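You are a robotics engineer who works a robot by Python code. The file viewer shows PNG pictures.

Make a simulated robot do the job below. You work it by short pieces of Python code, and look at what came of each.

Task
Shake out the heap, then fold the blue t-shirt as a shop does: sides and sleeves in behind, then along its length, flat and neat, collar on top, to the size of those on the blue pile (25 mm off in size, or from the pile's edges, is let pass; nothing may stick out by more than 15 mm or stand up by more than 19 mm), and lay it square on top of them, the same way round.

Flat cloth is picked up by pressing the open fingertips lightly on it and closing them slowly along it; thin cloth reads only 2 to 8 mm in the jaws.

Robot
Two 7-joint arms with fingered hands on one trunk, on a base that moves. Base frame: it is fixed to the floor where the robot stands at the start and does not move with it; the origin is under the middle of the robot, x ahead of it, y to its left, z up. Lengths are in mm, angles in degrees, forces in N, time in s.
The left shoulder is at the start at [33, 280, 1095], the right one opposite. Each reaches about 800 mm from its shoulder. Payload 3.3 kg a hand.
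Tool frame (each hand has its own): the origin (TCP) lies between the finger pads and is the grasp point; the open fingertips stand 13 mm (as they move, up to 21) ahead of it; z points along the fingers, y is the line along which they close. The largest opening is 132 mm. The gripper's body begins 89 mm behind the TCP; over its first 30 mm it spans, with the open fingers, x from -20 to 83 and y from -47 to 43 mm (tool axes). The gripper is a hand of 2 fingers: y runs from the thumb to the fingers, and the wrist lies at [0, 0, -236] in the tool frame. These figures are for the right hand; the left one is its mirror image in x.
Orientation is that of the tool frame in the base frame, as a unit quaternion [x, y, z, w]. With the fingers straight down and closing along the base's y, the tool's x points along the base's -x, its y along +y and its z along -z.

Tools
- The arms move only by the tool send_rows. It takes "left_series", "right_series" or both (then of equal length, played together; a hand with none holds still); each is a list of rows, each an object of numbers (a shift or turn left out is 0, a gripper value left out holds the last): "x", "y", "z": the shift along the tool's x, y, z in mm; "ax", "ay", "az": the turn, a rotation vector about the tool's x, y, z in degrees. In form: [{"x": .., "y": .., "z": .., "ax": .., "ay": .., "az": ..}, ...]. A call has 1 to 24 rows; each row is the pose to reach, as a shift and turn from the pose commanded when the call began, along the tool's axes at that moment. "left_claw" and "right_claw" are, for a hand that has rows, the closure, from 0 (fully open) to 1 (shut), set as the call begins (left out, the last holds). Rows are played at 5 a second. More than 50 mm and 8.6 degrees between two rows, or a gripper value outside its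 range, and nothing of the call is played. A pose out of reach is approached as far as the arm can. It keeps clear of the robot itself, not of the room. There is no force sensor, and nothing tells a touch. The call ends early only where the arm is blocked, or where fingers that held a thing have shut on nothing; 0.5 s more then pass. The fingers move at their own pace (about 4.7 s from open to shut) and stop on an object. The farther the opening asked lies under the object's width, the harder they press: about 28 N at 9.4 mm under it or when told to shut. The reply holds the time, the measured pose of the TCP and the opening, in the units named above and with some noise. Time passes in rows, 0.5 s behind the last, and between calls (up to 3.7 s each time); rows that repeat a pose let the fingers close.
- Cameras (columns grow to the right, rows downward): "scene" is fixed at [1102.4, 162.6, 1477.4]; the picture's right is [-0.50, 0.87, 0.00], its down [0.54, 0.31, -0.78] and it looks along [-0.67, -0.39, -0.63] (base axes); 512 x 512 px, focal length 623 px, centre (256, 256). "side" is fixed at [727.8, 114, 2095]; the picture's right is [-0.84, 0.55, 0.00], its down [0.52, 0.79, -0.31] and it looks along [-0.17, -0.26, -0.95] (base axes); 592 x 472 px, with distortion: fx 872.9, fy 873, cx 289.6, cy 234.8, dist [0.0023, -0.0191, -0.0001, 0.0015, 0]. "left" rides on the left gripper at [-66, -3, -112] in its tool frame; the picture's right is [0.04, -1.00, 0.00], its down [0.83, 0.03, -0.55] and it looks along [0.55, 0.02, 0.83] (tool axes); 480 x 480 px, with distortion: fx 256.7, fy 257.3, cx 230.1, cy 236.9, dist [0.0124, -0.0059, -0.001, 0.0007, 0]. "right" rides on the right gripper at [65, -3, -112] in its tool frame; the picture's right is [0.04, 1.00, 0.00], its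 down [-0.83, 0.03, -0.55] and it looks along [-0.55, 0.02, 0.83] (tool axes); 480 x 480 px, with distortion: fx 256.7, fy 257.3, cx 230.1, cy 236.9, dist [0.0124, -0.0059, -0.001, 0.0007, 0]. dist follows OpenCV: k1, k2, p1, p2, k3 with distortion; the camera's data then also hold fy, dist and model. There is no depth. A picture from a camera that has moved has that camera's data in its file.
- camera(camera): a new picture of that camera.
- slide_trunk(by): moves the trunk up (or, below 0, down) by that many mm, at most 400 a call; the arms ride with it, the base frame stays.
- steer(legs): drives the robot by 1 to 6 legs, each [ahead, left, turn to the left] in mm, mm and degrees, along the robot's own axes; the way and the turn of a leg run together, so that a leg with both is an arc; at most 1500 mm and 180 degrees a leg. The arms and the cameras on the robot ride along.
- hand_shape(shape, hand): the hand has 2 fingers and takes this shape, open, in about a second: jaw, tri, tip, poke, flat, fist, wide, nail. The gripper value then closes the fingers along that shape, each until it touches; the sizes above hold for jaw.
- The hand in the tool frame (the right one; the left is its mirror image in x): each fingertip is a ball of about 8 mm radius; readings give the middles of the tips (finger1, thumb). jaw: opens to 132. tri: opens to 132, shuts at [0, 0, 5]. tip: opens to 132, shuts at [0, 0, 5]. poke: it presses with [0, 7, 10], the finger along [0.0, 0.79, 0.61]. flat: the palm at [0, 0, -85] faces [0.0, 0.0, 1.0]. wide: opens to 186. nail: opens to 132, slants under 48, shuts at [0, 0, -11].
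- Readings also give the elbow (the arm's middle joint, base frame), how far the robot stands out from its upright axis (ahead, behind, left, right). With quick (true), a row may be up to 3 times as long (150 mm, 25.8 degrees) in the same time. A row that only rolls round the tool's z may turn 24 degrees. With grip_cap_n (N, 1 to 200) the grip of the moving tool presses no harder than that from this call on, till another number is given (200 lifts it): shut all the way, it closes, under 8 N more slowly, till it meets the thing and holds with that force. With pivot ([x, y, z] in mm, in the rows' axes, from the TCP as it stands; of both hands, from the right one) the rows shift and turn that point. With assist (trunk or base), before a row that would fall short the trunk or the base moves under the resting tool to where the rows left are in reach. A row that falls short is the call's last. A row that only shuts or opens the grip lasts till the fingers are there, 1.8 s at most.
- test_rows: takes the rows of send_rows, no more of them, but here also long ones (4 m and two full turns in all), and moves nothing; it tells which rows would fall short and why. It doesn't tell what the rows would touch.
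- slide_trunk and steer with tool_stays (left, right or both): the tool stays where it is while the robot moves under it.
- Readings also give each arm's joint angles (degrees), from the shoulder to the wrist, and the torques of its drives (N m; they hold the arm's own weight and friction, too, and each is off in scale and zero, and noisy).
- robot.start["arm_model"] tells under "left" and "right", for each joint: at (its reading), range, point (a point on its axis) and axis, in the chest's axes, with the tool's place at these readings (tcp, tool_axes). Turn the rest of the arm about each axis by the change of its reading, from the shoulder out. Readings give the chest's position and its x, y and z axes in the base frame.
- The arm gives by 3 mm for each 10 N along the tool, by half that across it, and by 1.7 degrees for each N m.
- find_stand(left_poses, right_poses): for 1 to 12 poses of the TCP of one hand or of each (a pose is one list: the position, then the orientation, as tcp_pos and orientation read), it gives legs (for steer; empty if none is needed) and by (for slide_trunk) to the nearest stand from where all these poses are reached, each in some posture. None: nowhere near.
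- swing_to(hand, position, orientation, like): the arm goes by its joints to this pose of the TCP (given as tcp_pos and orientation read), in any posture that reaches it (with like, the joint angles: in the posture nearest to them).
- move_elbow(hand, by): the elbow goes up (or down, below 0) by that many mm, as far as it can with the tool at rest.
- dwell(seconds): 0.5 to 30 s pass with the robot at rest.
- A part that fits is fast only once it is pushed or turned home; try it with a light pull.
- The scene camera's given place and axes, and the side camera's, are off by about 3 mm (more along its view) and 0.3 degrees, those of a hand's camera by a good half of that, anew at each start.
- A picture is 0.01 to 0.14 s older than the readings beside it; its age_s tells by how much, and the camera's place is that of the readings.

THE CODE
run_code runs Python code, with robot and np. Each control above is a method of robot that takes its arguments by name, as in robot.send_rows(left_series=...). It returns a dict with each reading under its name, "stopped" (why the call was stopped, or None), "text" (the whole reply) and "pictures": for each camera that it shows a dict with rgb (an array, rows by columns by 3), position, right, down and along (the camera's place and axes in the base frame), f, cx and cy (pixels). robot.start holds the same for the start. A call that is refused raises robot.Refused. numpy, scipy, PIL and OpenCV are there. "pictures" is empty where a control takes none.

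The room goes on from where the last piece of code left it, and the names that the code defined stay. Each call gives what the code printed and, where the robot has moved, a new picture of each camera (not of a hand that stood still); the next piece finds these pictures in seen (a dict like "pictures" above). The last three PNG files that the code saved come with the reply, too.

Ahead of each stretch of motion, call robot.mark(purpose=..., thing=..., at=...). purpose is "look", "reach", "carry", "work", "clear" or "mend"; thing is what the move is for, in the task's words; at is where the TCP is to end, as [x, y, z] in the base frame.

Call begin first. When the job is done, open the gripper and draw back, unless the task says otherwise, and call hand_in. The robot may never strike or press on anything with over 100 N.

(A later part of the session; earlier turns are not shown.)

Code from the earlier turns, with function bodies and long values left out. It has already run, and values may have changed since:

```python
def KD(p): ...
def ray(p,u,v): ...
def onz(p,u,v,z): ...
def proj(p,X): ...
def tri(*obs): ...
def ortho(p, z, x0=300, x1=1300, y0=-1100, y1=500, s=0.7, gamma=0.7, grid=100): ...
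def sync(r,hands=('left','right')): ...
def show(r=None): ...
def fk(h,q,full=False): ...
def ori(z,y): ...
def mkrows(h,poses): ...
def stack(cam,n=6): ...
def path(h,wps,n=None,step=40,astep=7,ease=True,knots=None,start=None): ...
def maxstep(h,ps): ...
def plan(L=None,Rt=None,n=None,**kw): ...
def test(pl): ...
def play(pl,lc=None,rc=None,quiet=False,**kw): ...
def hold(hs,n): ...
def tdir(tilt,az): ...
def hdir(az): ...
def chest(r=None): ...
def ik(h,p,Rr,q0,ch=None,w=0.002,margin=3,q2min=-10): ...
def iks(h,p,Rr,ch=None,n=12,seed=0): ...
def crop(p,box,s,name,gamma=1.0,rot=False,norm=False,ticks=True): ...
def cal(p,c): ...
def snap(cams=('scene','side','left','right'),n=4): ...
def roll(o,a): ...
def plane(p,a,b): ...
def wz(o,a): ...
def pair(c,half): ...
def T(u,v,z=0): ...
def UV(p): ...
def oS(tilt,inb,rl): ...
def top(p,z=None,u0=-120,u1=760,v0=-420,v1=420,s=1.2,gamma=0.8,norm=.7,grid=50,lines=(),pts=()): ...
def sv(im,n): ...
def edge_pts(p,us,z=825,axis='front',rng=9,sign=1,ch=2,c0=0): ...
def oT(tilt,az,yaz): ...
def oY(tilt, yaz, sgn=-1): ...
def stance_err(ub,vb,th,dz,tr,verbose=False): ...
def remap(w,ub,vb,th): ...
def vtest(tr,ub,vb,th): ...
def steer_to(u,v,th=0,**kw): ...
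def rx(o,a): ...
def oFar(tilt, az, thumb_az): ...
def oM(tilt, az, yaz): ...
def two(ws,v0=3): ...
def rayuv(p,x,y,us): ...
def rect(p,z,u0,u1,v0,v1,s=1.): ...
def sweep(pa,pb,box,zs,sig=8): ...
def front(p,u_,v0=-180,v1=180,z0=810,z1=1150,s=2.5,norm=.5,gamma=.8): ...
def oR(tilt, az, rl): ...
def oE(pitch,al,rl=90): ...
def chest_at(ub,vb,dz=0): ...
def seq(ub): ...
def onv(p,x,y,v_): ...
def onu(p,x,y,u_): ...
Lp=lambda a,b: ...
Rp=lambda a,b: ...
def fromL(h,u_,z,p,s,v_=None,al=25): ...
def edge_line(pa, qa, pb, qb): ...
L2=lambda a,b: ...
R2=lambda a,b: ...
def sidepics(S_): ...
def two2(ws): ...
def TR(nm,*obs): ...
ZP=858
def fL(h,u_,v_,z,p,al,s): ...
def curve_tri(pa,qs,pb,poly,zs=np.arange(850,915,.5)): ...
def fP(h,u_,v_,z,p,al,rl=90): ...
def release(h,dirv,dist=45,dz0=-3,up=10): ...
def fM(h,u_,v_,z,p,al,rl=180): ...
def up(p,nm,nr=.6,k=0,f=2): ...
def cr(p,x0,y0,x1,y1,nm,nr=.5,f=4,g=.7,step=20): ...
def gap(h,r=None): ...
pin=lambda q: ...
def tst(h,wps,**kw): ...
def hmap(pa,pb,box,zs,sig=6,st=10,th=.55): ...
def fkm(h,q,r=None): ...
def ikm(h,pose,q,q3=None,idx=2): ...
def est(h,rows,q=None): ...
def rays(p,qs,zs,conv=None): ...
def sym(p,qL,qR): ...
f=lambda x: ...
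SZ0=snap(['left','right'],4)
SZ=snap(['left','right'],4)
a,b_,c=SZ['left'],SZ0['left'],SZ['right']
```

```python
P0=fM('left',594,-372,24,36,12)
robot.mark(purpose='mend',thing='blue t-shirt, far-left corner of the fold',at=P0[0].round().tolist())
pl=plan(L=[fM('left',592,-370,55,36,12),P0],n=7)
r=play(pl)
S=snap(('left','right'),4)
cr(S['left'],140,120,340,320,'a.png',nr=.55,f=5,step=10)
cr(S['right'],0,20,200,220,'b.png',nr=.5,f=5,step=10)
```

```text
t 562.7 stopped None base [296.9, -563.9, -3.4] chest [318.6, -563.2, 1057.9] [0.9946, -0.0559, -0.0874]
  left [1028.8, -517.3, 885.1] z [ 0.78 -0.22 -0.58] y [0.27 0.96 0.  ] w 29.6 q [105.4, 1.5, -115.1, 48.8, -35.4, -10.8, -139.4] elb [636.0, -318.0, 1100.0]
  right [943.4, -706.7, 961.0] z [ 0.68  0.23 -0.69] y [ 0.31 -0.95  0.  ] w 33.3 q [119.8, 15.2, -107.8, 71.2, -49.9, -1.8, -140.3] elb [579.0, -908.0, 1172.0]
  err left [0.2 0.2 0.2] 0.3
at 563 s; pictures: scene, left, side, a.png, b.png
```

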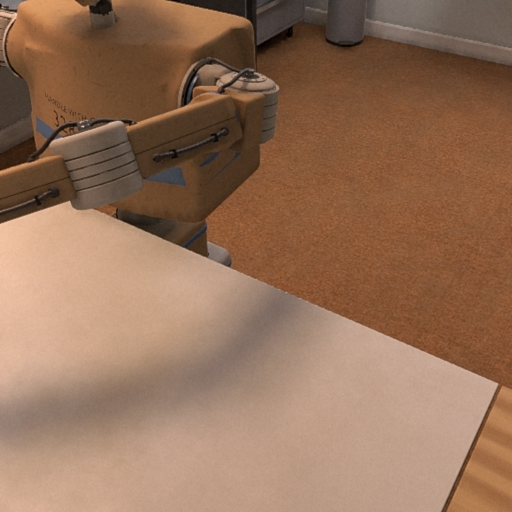

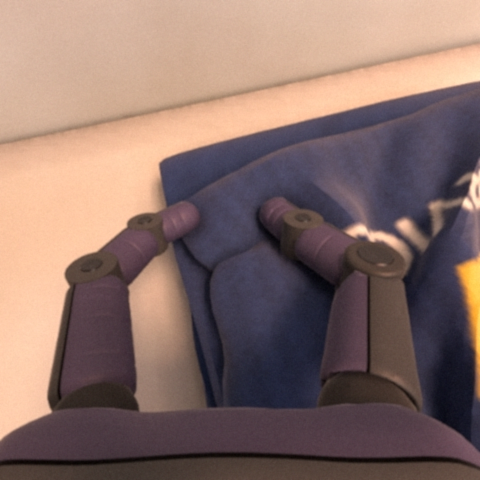

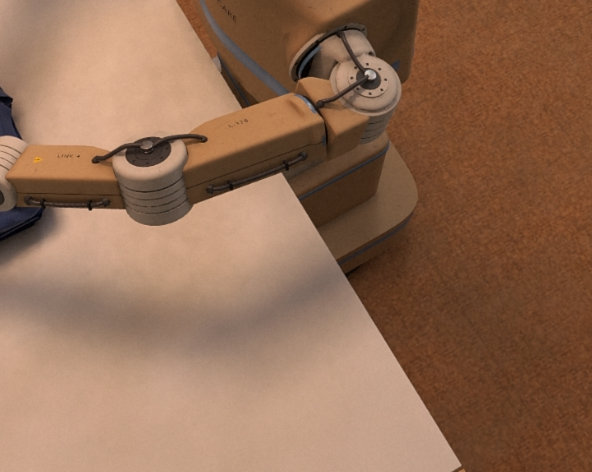

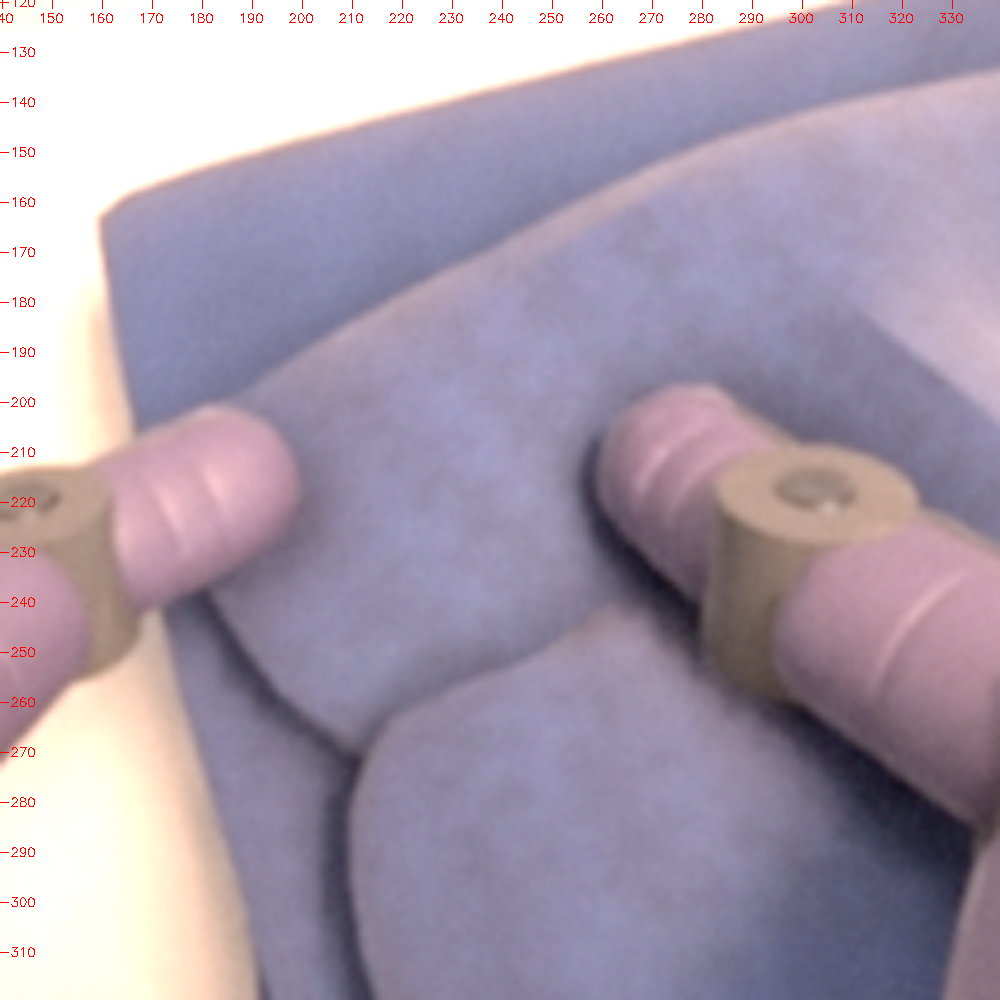

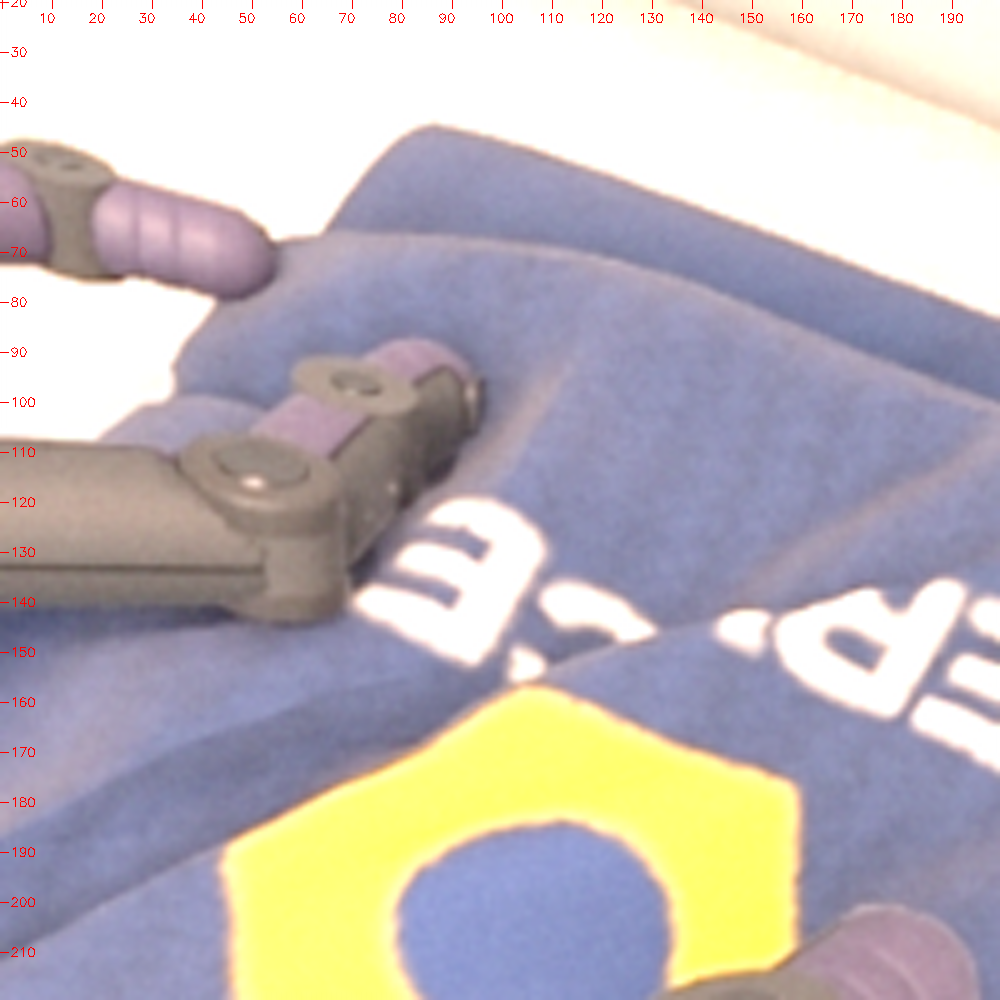

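```python
def tips(ps,half=24):
    return [(UV(ps[0]+ps[1].apply([0,s*half,5]))-[0,0,ZP]).round(1).tolist() for s in (1,-1)]
for rl in (170,180,190): print(rl,tips(fM('left',594,-372,20.5,36,12,rl)))
```

```text
170 [[596.5, -348.4, 17.1], [591.5, -395.6, 23.9]]
180 [[599.0, -348.5, 20.5], [589.0, -395.5, 20.5]]
190 [[601.3, -349.4, 23.9], [586.7, -394.6, 17.1]]
at 563 s; pictures: none, as the robot has not moved
```

```python
robot.mark(purpose='mend',thing='blue t-shirt, pinch the far-left corner',at=fM('left',594,-372,24,36,12,176)[0].round().tolist())
r=play({'left':[fM('left',594,-372,22,36,12,174),fM('left',594,-372,20.5,36,12,170)]},quiet=True)
rows=[fM('left',594,-372,z,36,12,rl) for z,rl in [(20.5,170),(20.5,170),(20.5,170),(21,171),(21,171),(21.5,172),(22,173),(22.5,174),(23,175),(24,176)]]
r=play({'left':rows},lc=1.0)
gap('left')
S=snap(('left','right'),4)
cr(S['left'],140,120,340,320,'a.png',nr=.55,f=5,step=10)
cr(S['right'],0,20,200,220,'b.png',nr=.5,f=5,step=10)
```

```text
t 570.9 stopped None base [296.9, -563.9, -3.4] chest [318.6, -563.1, 1057.9] [0.9946, -0.0559, -0.0875]
  left [1028.9, -517.7, 884.9] z [ 0.78 -0.22 -0.59] y [ 0.23  0.97 -0.06] w 31.6 q [104.9, 1.4, -113.5, 48.1, -36.1, -11.3, -136.6] elb [636.0, -319.0, 1098.0]
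  right [943.4, -706.6, 961.1] z [ 0.68  0.23 -0.69] y [ 0.32 -0.95  0.  ] w 33.3 q [119.8, 15.2, -107.8, 71.2, -49.9, -1.8, -140.3] elb [578.0, -908.0, 1172.0]
  err left [ 0.3 -0.2 -0. ] 0.3
left_fingertips [[0.0, 25.0, 6.0], [0.3, -24.6, 4.3]]
at 571 s; pictures: scene, left, side, a.png, b.png
```

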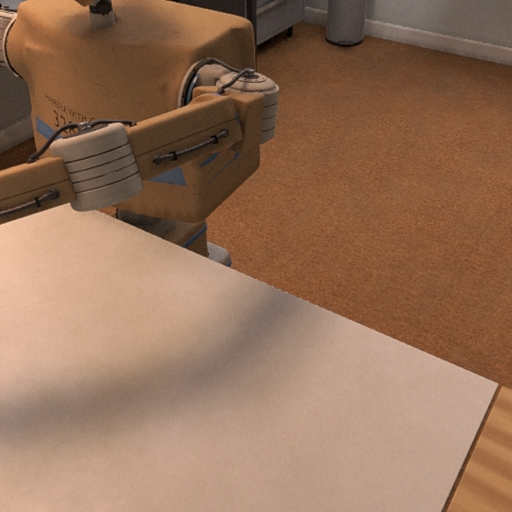

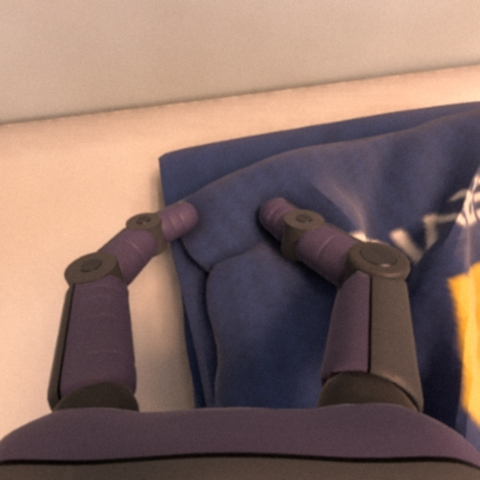

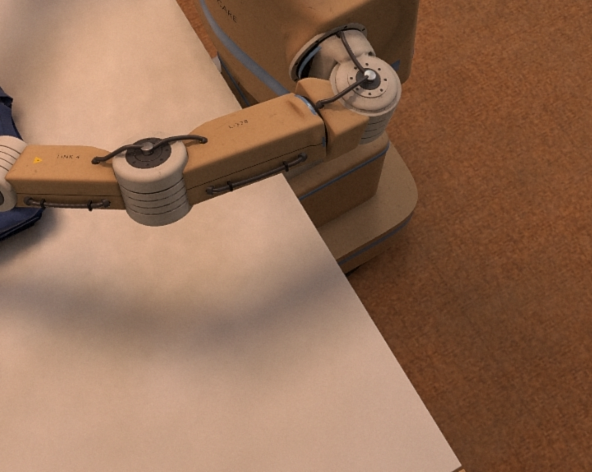

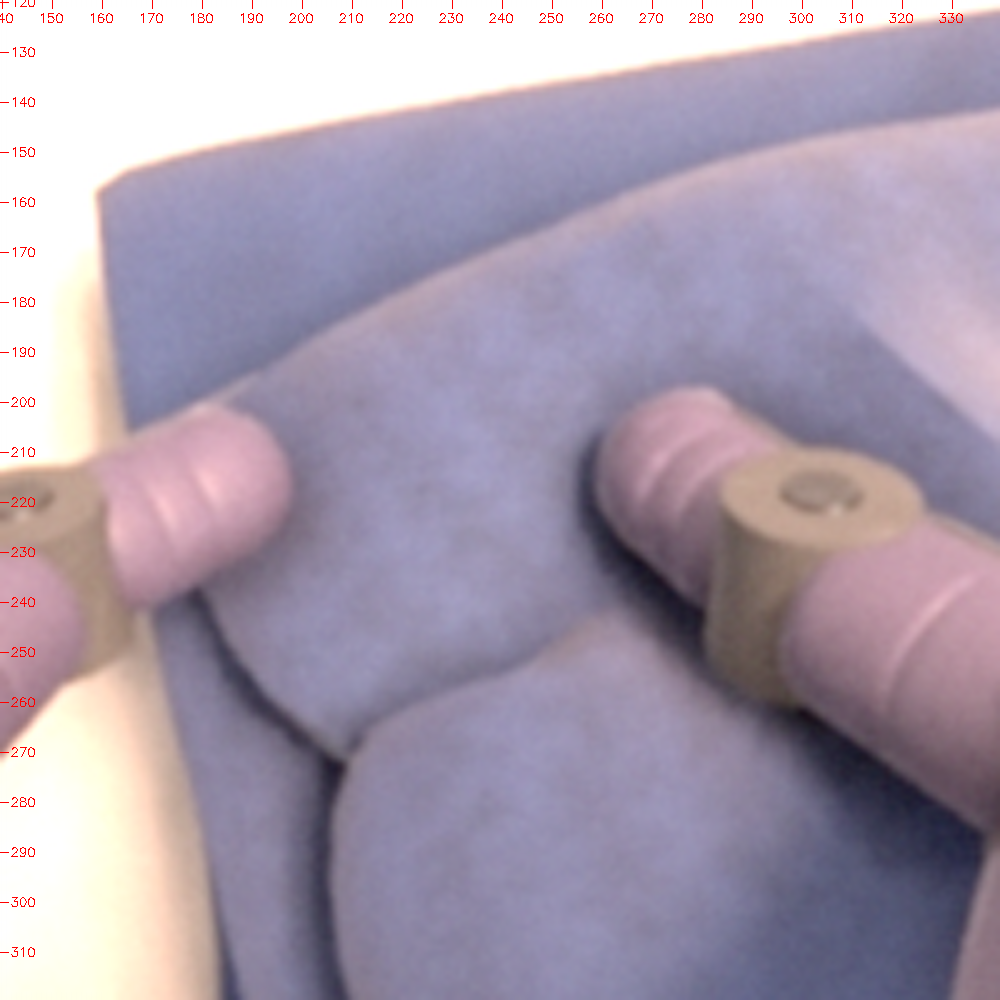

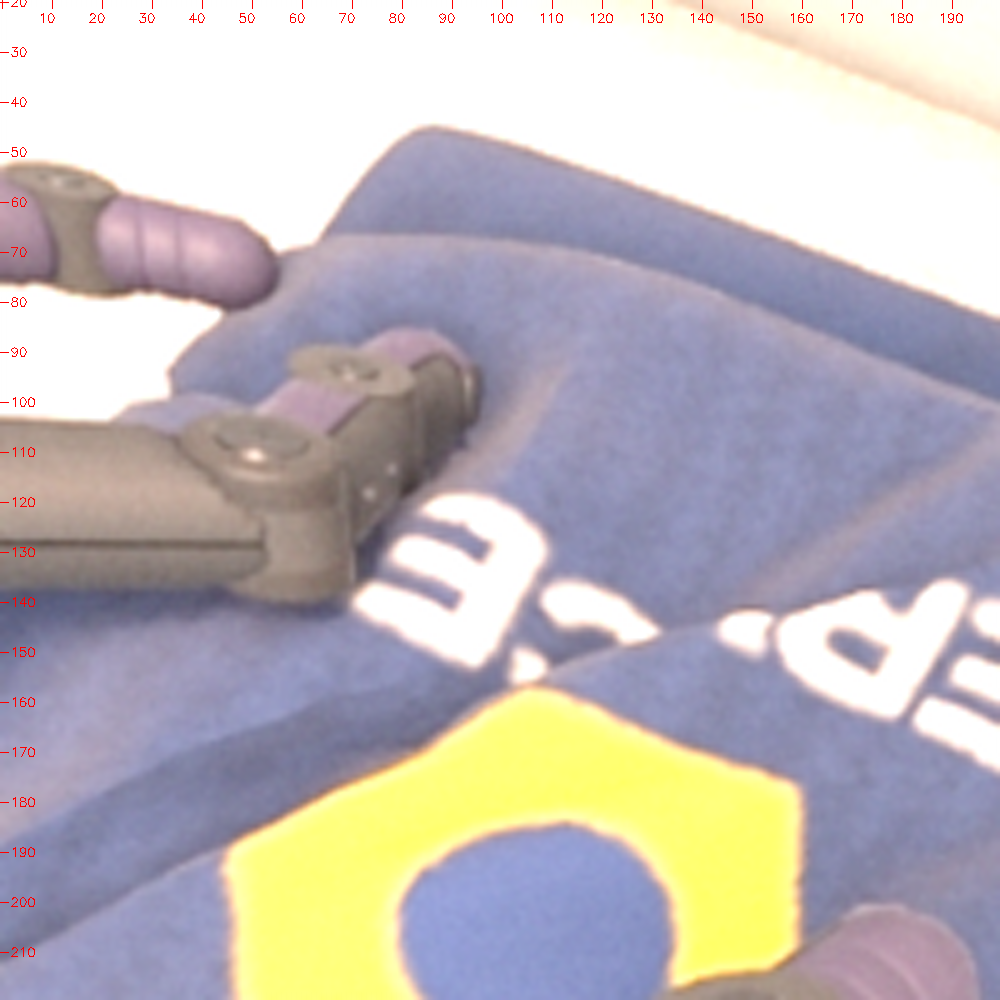

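```python
print(r['text'])
print([k for k in r])
```

```text
t: 570.9
left_tcp_pos: [1028.9, -517.7, 884.9]
left_orientation: [0.088, 0.886, -0.078, 0.448]
left_grip_width: 31.6
left_shape: jaw
left_fingertips: [[0.0, 25.0, 6.0], [0.3, -24.6, 4.3]]
left_joint angles: [104.9, 1.4, -113.5, 48.1, -36.1, -11.3, -136.6]
left_joint torques: [17.32, 0.92, 3.78, -2.34, 0.85, -0.36, 0.06]
left_elbow: [636.0, -319.0, 1098.0]
right_tcp_pos: [943.4, -706.6, 961.1]
right_orientation: [0.908, 0.147, 0.387, -0.062]
right_grip_width: 33.3
right_shape: jaw
right_fingertips: [[0.3, 24.1, 5.6], [-0.5, -24.4, 4.1]]
right_joint angles: [119.8, 15.2, -107.8, 71.2, -49.9, -1.8, -140.3]
right_joint torques: [15.93, -0.3, 5.09, -2.06, 0.83, -0.44, 0.18]
right_elbow: [578.0, -908.0, 1172.0]
left joints allow a turn about the tool's z of: [60.0, -310.0]
trunk travel left (down, up): [-339.0, 422.0]
robot x, y, heading: [296.9, -563.9, -3.4]
stands out: [750.0, 290.0, 340.0, 400.0]
chest position: [318.6, -563.1, 1057.9]
chest axes: [[0.9946, -0.0559, -0.0875], [0.0561, 0.9984, 0.0003], [0.0873, -0.0052, 0.9962]]
['stopped', 'text', 't', 'left_tcp_pos', 'left_orientation', 'left_grip_width', 'left_shape', 'left_fingertips', 'left_joint angles', 'left_joint torques', 'left_elbow', 'right_tcp_pos', 'right_orientation', 'right_grip_width', 'right_shape', 'right_fingertips', 'right_joint angles', 'right_joint torques', 'right_elbow', "left joints allow a turn about the tool's z of", 'trunk travel left (down, up)', 'robot x, y, heading', 'stands out', 'chest position', 'chest axes', 'pictures']
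at 571 s; pictures: none, as the robot has not moved
```

```python
r=robot.camera(camera='left');print(r['text'][:900])
S=snap(('left','right'),4)
up(S['left'],'a.png',.55)
```

```text
taken
at 571 s; pictures: a.png
```

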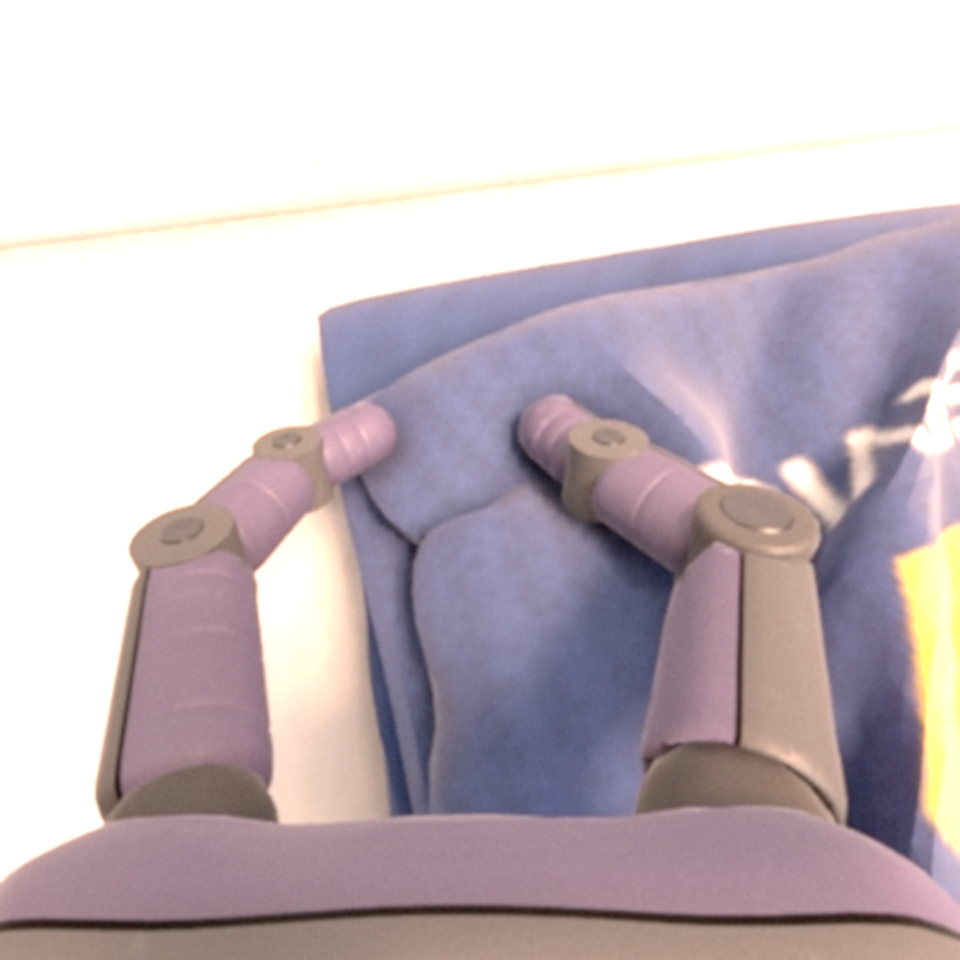

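```python
robot.mark(purpose='mend',thing='blue t-shirt, pinch the far-left corner',at=fM('left',594,-372,22,36,12,173)[0].round().tolist())
rows=[fM('left',594,-372,z,36,12,rl) for z,rl in [(21.5,172),(20.5,170),(20.5,170),(20.5,170),(21,171),(21,171),(21.5,172),(22,173)]]
r=play({'left':rows},lc=1.0)
gap('left');print(r['text'][:200])
S=snap(('left','right'),4)
cr(S['left'],140,120,340,320,'a.png',nr=.55,f=5,step=10)
cr(S['right'],0,20,200,220,'b.png',nr=.5,f=5,step=10)
```

```text
t 572.8 stopped None base [296.9, -563.9, -3.4] chest [318.5, -563.2, 1057.9] [0.9946, -0.0559, -0.0873]
  left [1029.4, -517.2, 883.4] z [ 0.78 -0.22 -0.59] y [ 0.2   0.97 -0.1 ] w 31.0 q [104.3, 1.6, -112.4, 47.5, -36.3, -11.4, -134.8] elb [637.0, -318.0, 1095.0]
  right [943.4, -706.6, 961.0] z [ 0.68  0.23 -0.69] y [ 0.31 -0.95  0.  ] w 33.3 q [119.8, 15.1, -107.8, 71.1, -49.9, -1.8, -140.4] elb [579.0, -908.0, 1172.0]
  err left [0.8 0.3 0.5] 0.3
left_fingertips [[0.5, 23.9, 6.3], [0.3, -24.6, 4.3]]
t: 572.8
left_tcp_pos: [1029.4, -517.2, 883.4]
left_orientation: [0.066, 0.888, -0.091, 0.445]
left_grip_width: 31.0
left_shape: jaw
left_fingertips: [[0.5, 23.9, 6.3], [0.3, -24.6, 4.3]]
left_joint a
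at 573 s; pictures: scene, left, side, a.png, b.png
```

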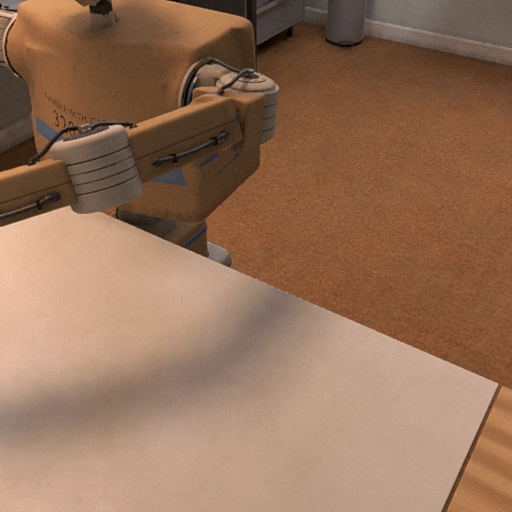

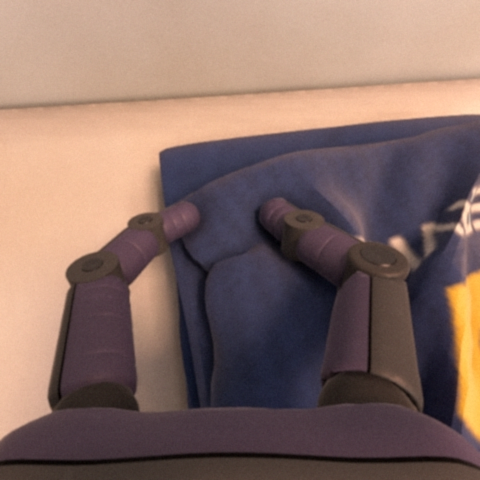

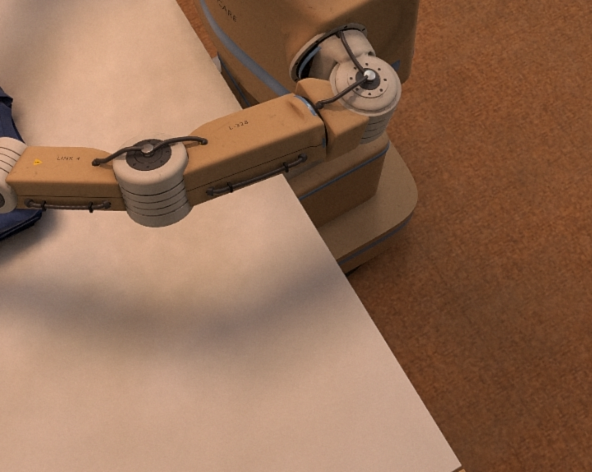

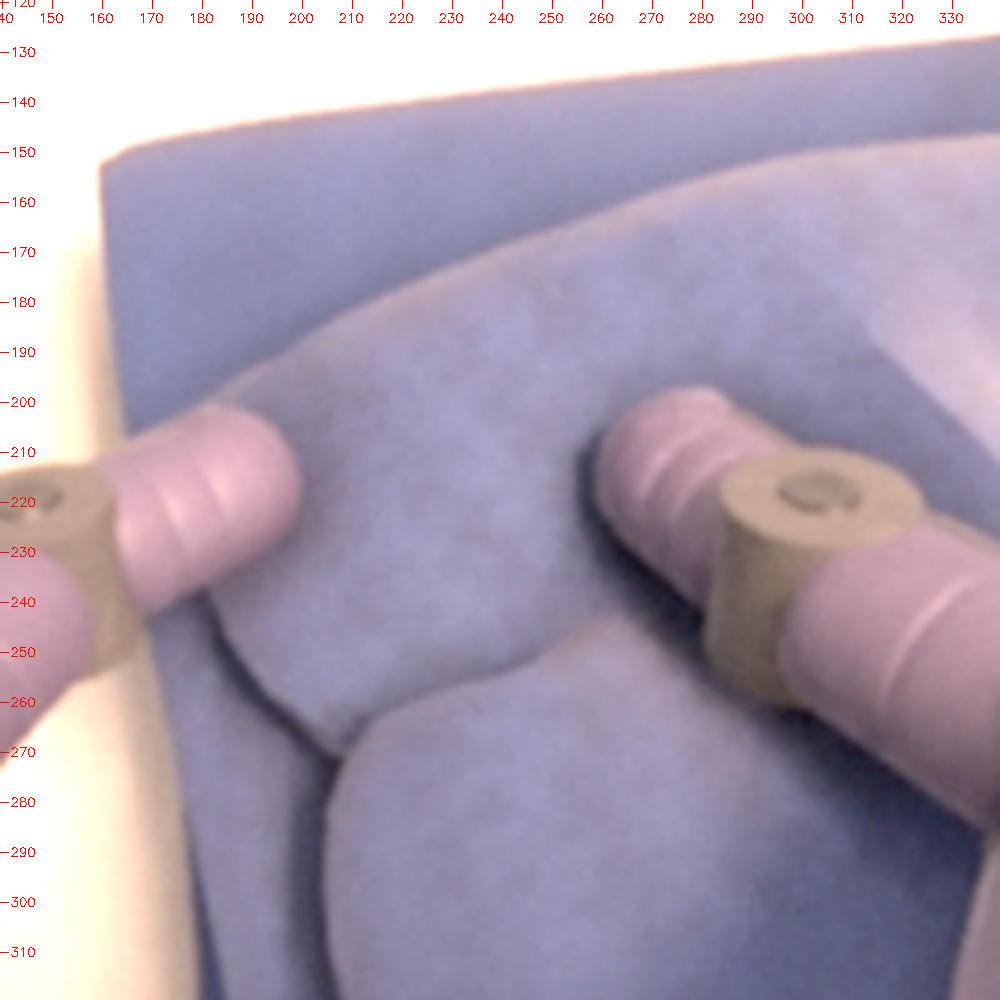

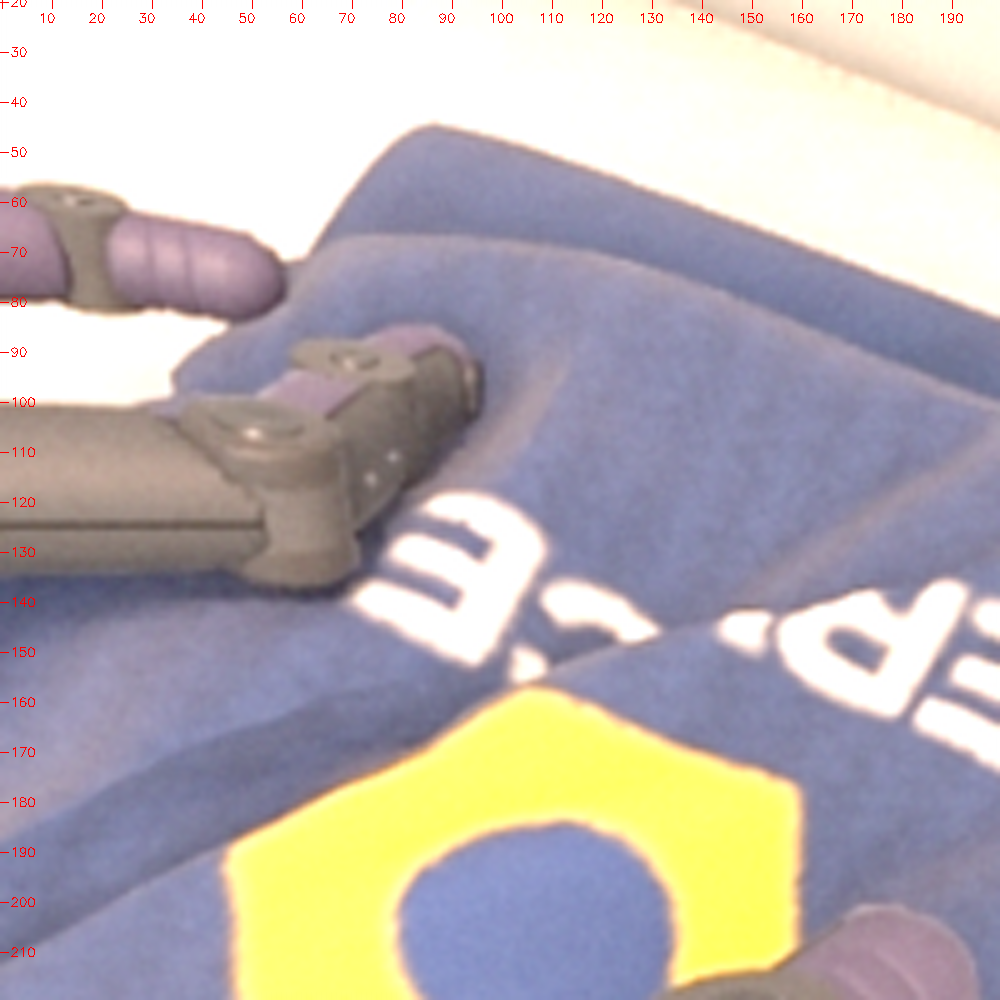

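```python
robot.mark(purpose='mend',thing='blue t-shirt, pinch the far-left corner',at=fM('left',594,-372,24,36,12,165)[0].round().tolist())
rows=[fM('left',594,-373,z,36,12,rl) for z,rl in [(25,168),(27,163),(27,162)]]
r=play({'left':rows},lc=0.71,quiet=True);gap('left');print(r['left_grip_width'])
rows=[fM('left',594,-373,z,36,12,rl) for z,rl in [(26,162),(24,162),(22.5,163),(21.5,164),(21,165),(21,166),(21,167),(21,168),(21,168)]]
r=play({'left':rows},lc=1.0)
gap('left')
S=snap(('left','right'),4)
cr(S['left'],140,120,340,320,'a.png',nr=.55,f=5,step=10)
cr(S['right'],0,20,200,220,'b.png',nr=.5,f=5,step=10)
```

```text
left_fingertips [[-0.2, 26.4, 4.6], [0.5, -27.5, 5.1]]
35.4
t 575.9 stopped None base [296.9, -563.9, -3.4] chest [318.4, -563.2, 1057.9] [0.9946, -0.0559, -0.0873]
  left [1029.8, -518.8, 882.3] z [ 0.78 -0.22 -0.58] y [ 0.15  0.97 -0.17] w 0.0 q [103.5, 1.6, -110.8, 47.2, -36.5, -12.6, -131.6] elb [637.0, -319.0, 1092.0]
  right [943.4, -706.7, 961.0] z [ 0.68  0.23 -0.69] y [ 0.31 -0.95  0.  ] w 33.3 q [119.8, 15.2, -107.8, 71.1, -49.9, -1.8, -140.4] elb [579.0, -908.0, 1172.0]
  err left [ 1.3 -0.3  0.4] 0.3
left_fingertips [[-0.1, 9.9, 6.9], [0.0, -5.9, 6.1]]
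at 581 s; pictures: scene, left, side, a.png, b.png
```

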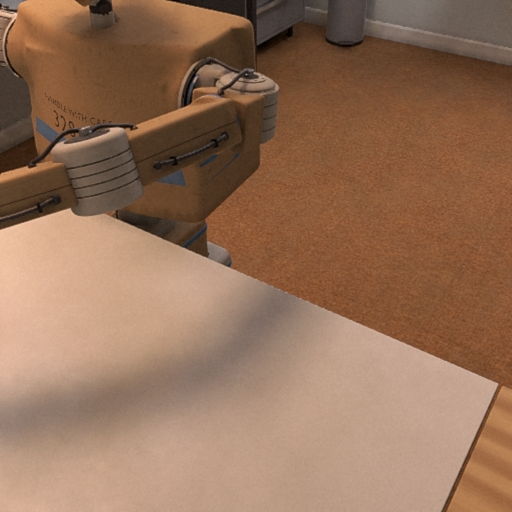

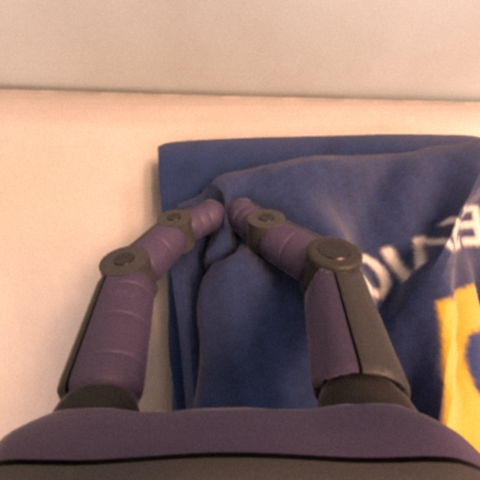

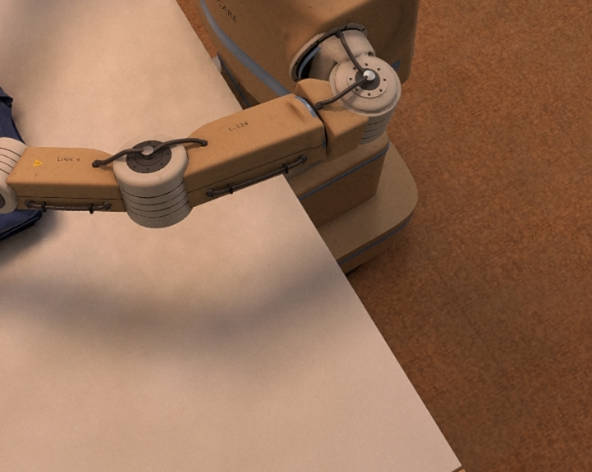

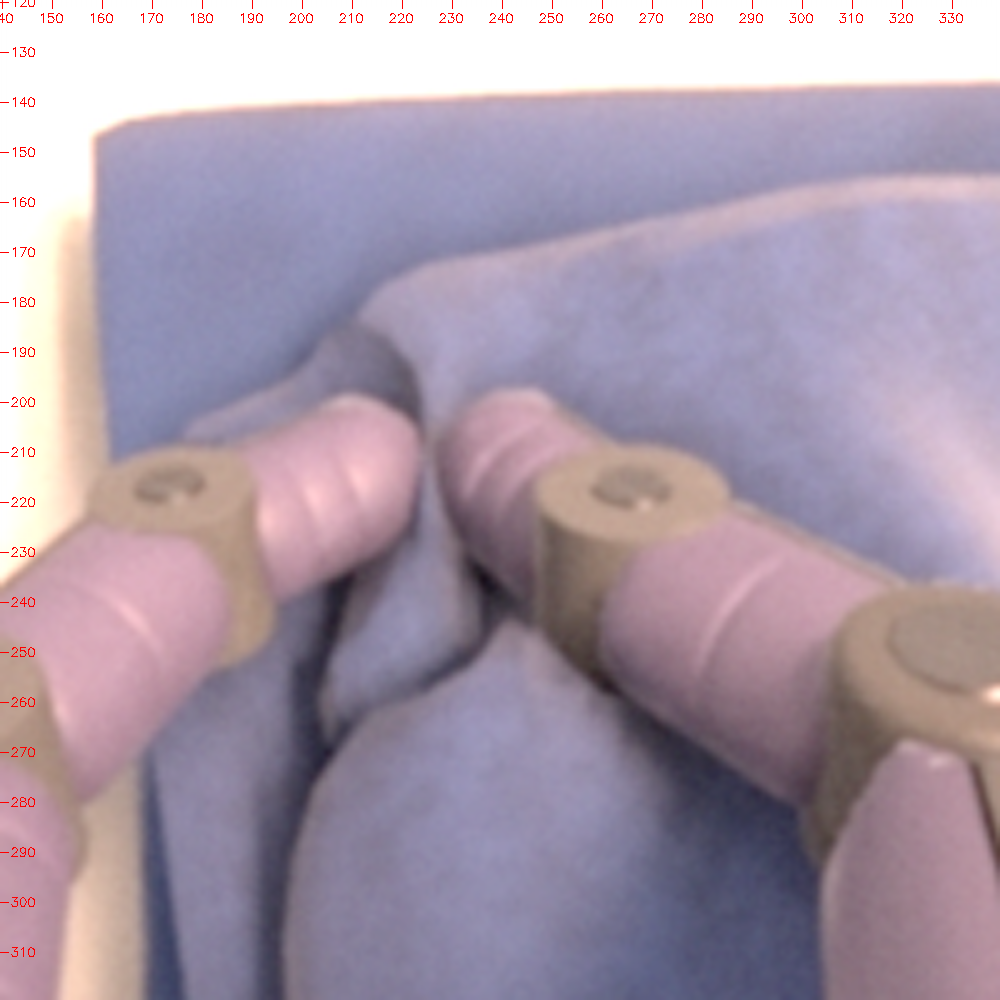

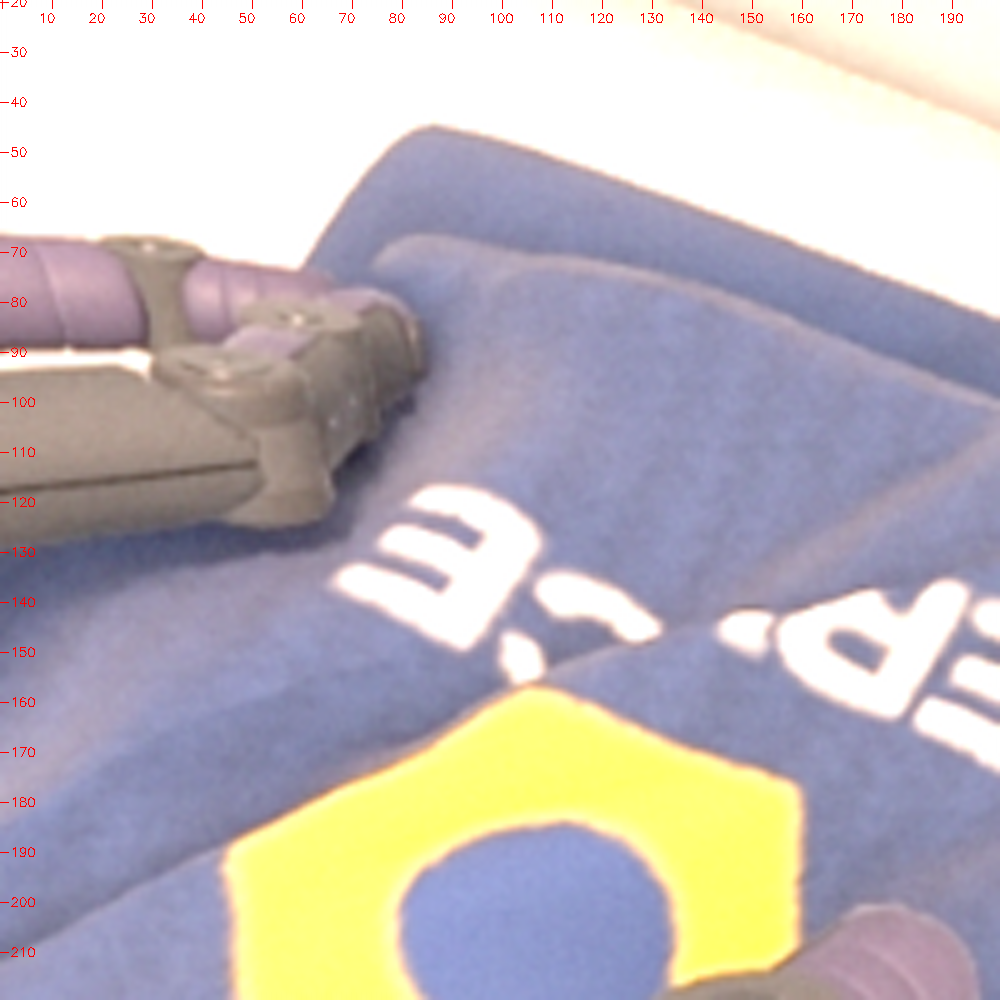

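```python
P1=fM('left',638,-360,32,26,12,168)
robot.mark(purpose='mend',thing='blue t-shirt, draw the far-left corner out',at=P1[0].round().tolist())
pl=plan(L=[fM('left',604,-370,31,34,12,168),P1],n=9)
r=play(pl);gap('left')
S1=snap(('left','right'),4)
up(S1['left'],'a.png',.55);up(S1['right'],'b.png',.5)
```

```text
t 583.5 stopped None base [296.9, -563.9, -3.4] chest [318.6, -563.2, 1057.9] [0.9946, -0.0559, -0.0875]
  left [1073.3, -508.2, 893.4] z [ 0.87 -0.24 -0.44] y [ 0.17  0.97 -0.19] w 0.0 q [98.7, 0.4, -114.2, 37.6, -22.3, -12.3, -136.6] elb [638.0, -324.0, 1066.0]
  right [943.4, -706.7, 961.1] z [ 0.68  0.23 -0.69] y [ 0.32 -0.95  0.  ] w 33.3 q [119.8, 15.2, -107.8, 71.2, -49.9, -1.8, -140.3] elb [578.0, -908.0, 1172.0]
  err left [ 0.5 -0.1  1.2] 0.1
left_fingertips [[-0.3, 8.7, 7.3], [0.0, -5.9, 6.1]]
at 584 s; pictures: scene, left, side, a.png, b.png
```

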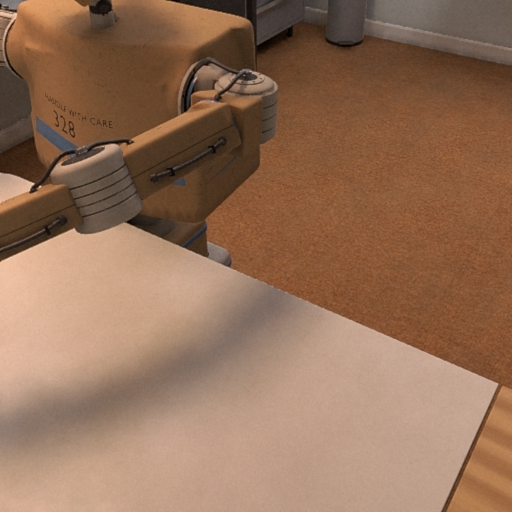

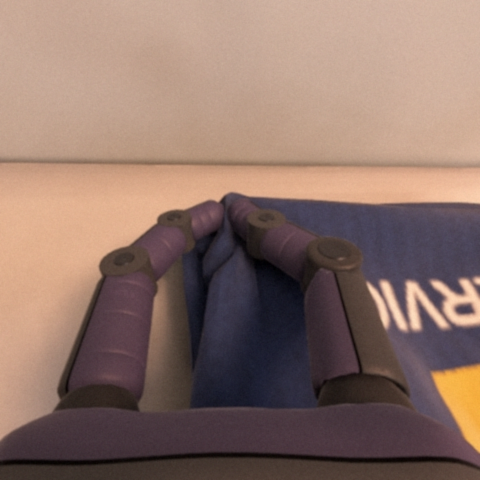

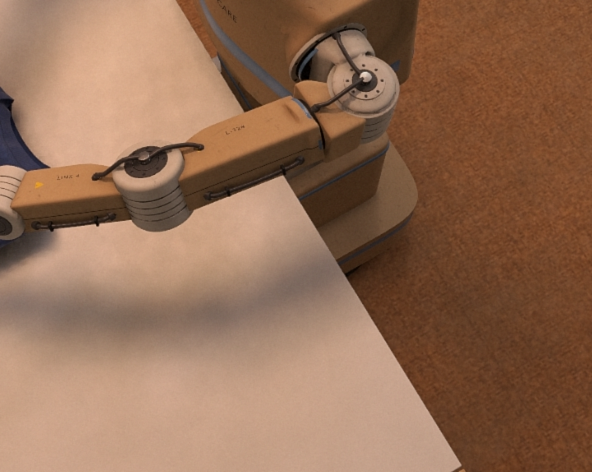

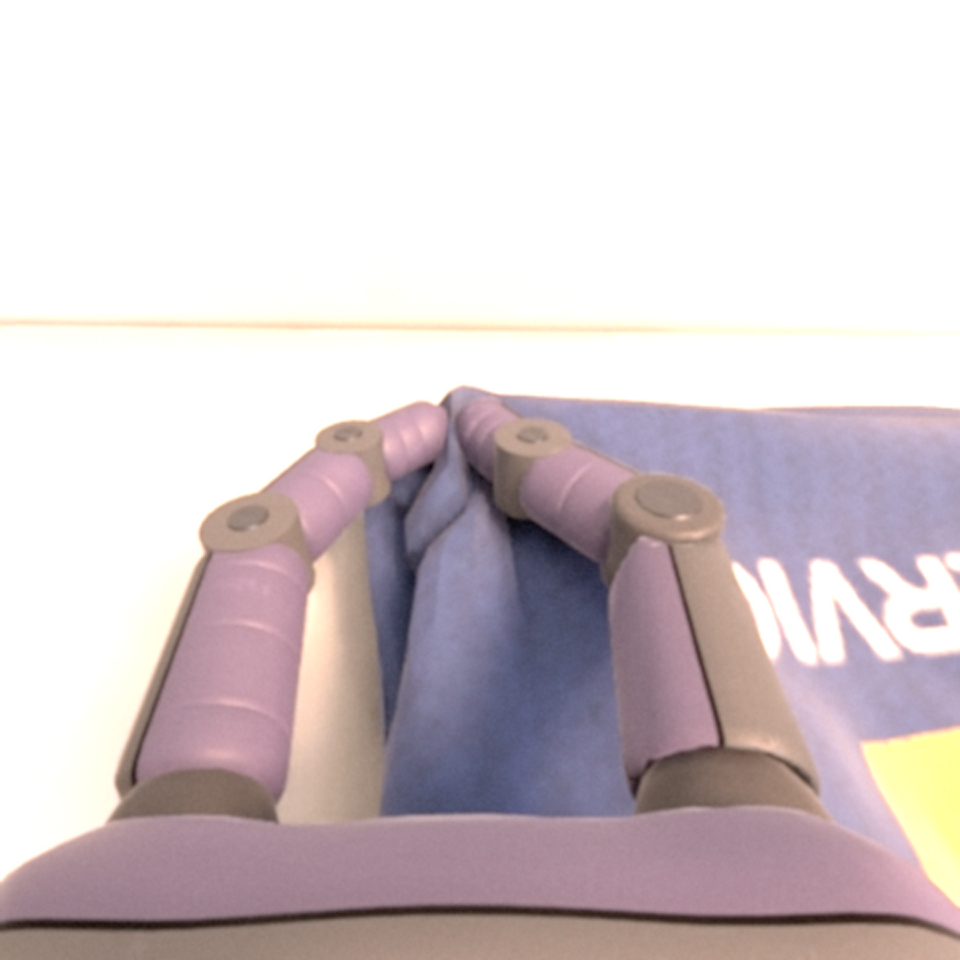

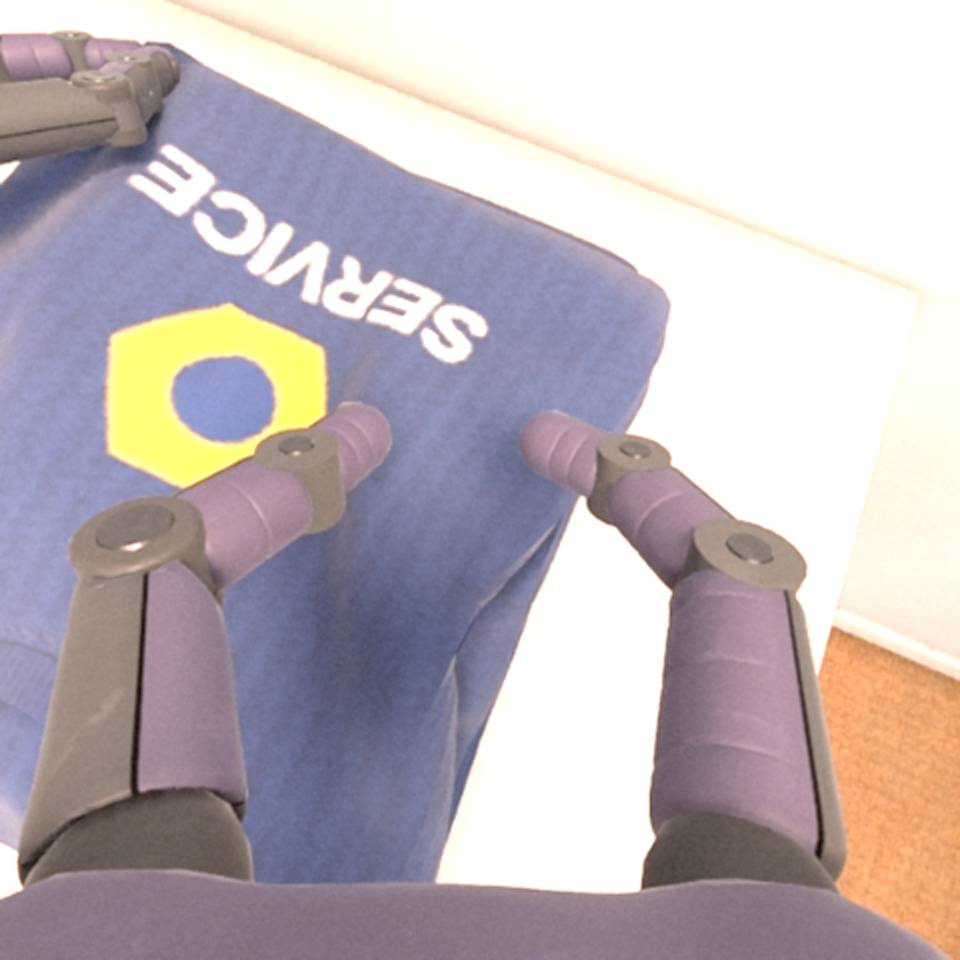

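```python
SS=snap(('side','scene'),4)
sv(top(S1['right'],z=ZP+25,u0=380,u1=720,v0=-660,v1=-300,s=2.6,norm=.55,lines=(-339,-610)),'a.png')
cr(SS['side'],0,40,120,280,'b.png',nr=.4,f=4,step=20)
cr(S1['left'],150,170,330,410,'c.png',nr=.45,f=4,step=10)
rays(S1['right'],[('far mid',(205,87)),('far l',(140,52)),('far r',(280,116)),('corner',(325,140))],[15,20,25,30])
b,sc=hmap(S1['left'],S1['right'],(480,680,-600,-380),list(range(0,66,2)),sig=6)
```

```text
far mid [(15, [655.0, -481.0]), (20, [650.0, -483.0]), (25, [646.0, -485.0]), (30, [642.0, -488.0])]
far l [(15, [663.0, -406.0]), (20, [659.0, -410.0]), (25, [655.0, -414.0]), (30, [651.0, -418.0])]
far r [(15, [656.0, -558.0]), (20, [652.0, -559.0]), (25, [648.0, -559.0]), (30, [644.0, -560.0])]
corner [(15, [650.0, -606.0]), (20, [646.0, -605.0]), (25, [642.0, -604.0]), (30, [638.0, -604.0])]
680   6   2   0  10  14  14  10  14  14  28  28   0   0   0   0   0   0   0   0   .   .   .
670  14   6   6  10  14  18  18  18  18  28   0   0   0   0   0   0   0   0   .   .   .   .
660  18  20  12  12  14  20  20  22  18   2   0   0   2   2   2   0   0   .   .   .   .   .
650  28  28  22  22  20  20  22  22  14   4   4   4   4   6   6   .   .   .   .   .   .   .
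640  36  38  32  30  30  28  56  30  20  18  14  14  14   .   .   .   .   .   .   .   .   .
630  38  38  44  44  38  64  58  36  28  28   .   .   .   .   .   .   .   .   .   .   .   .
620   .   .   .  52  64  64  54  48   8   8   8   .   .   .   .   .   .   .   .   .   .   .
610   .   .   .   .  62  54  20  20  20  20  20   .   .   .   .   .   .   .   .   .   .   .
600  36   .  28   .  46   .  20  20  20  20  20   .   .   .   .   .   .   .   .   .   .   .
590  38   .   .   .  46   .  20  20  20  20   .   .   .   .   .   .   .   .   .   .   .   .
580   .   .   .   .   .  16  20  20  20  20   .   .   .   .   .   .   .   .   .   .   .   .
570   .   .   .   .   .   .  20  20  10   .   .   .   .   .   .   .   .   .   .   .   .   .
560   .   .   .   .   .   .   .  18   .   .   .   .   .   .   .   .   .   .   .   .   .   .
550   .   .   .   .   .   .   .   .   .   .   .   .   .   .   .   .   .   .   .   .   .   .
540   .   .   .   .   .   .  26   .   .   .   .   .   .   .   .   .   .   .   .   .   .   .
530   .   .   .   .   .  28  28  26   .   .   .   .   .   .   .   .   .   .   .   .   .   .
520   .   .   .   .   .   .  28  28   .   .   .   .   .   .   .   .   .   .   .   .   .   .
510   .   .   .   .   .   .   .   .   .   .   .   .   .   .   .   .   .   .   .   .   .   .
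500   .   .   .   .   .   .   .   .   .   .   .   .   .   .   .   .   .   .   .   .   .   .
490   .   .   .   .   .   .   .   .   .   .   .   .   .   .   .   .   .   .   .   .   .   .
    385 395 405 415 425 435 445 455 465 475 485 495 505 515 525 535 545 555 565 575 585 595
at 584 s; pictures: a.png, b.png, c.png
```

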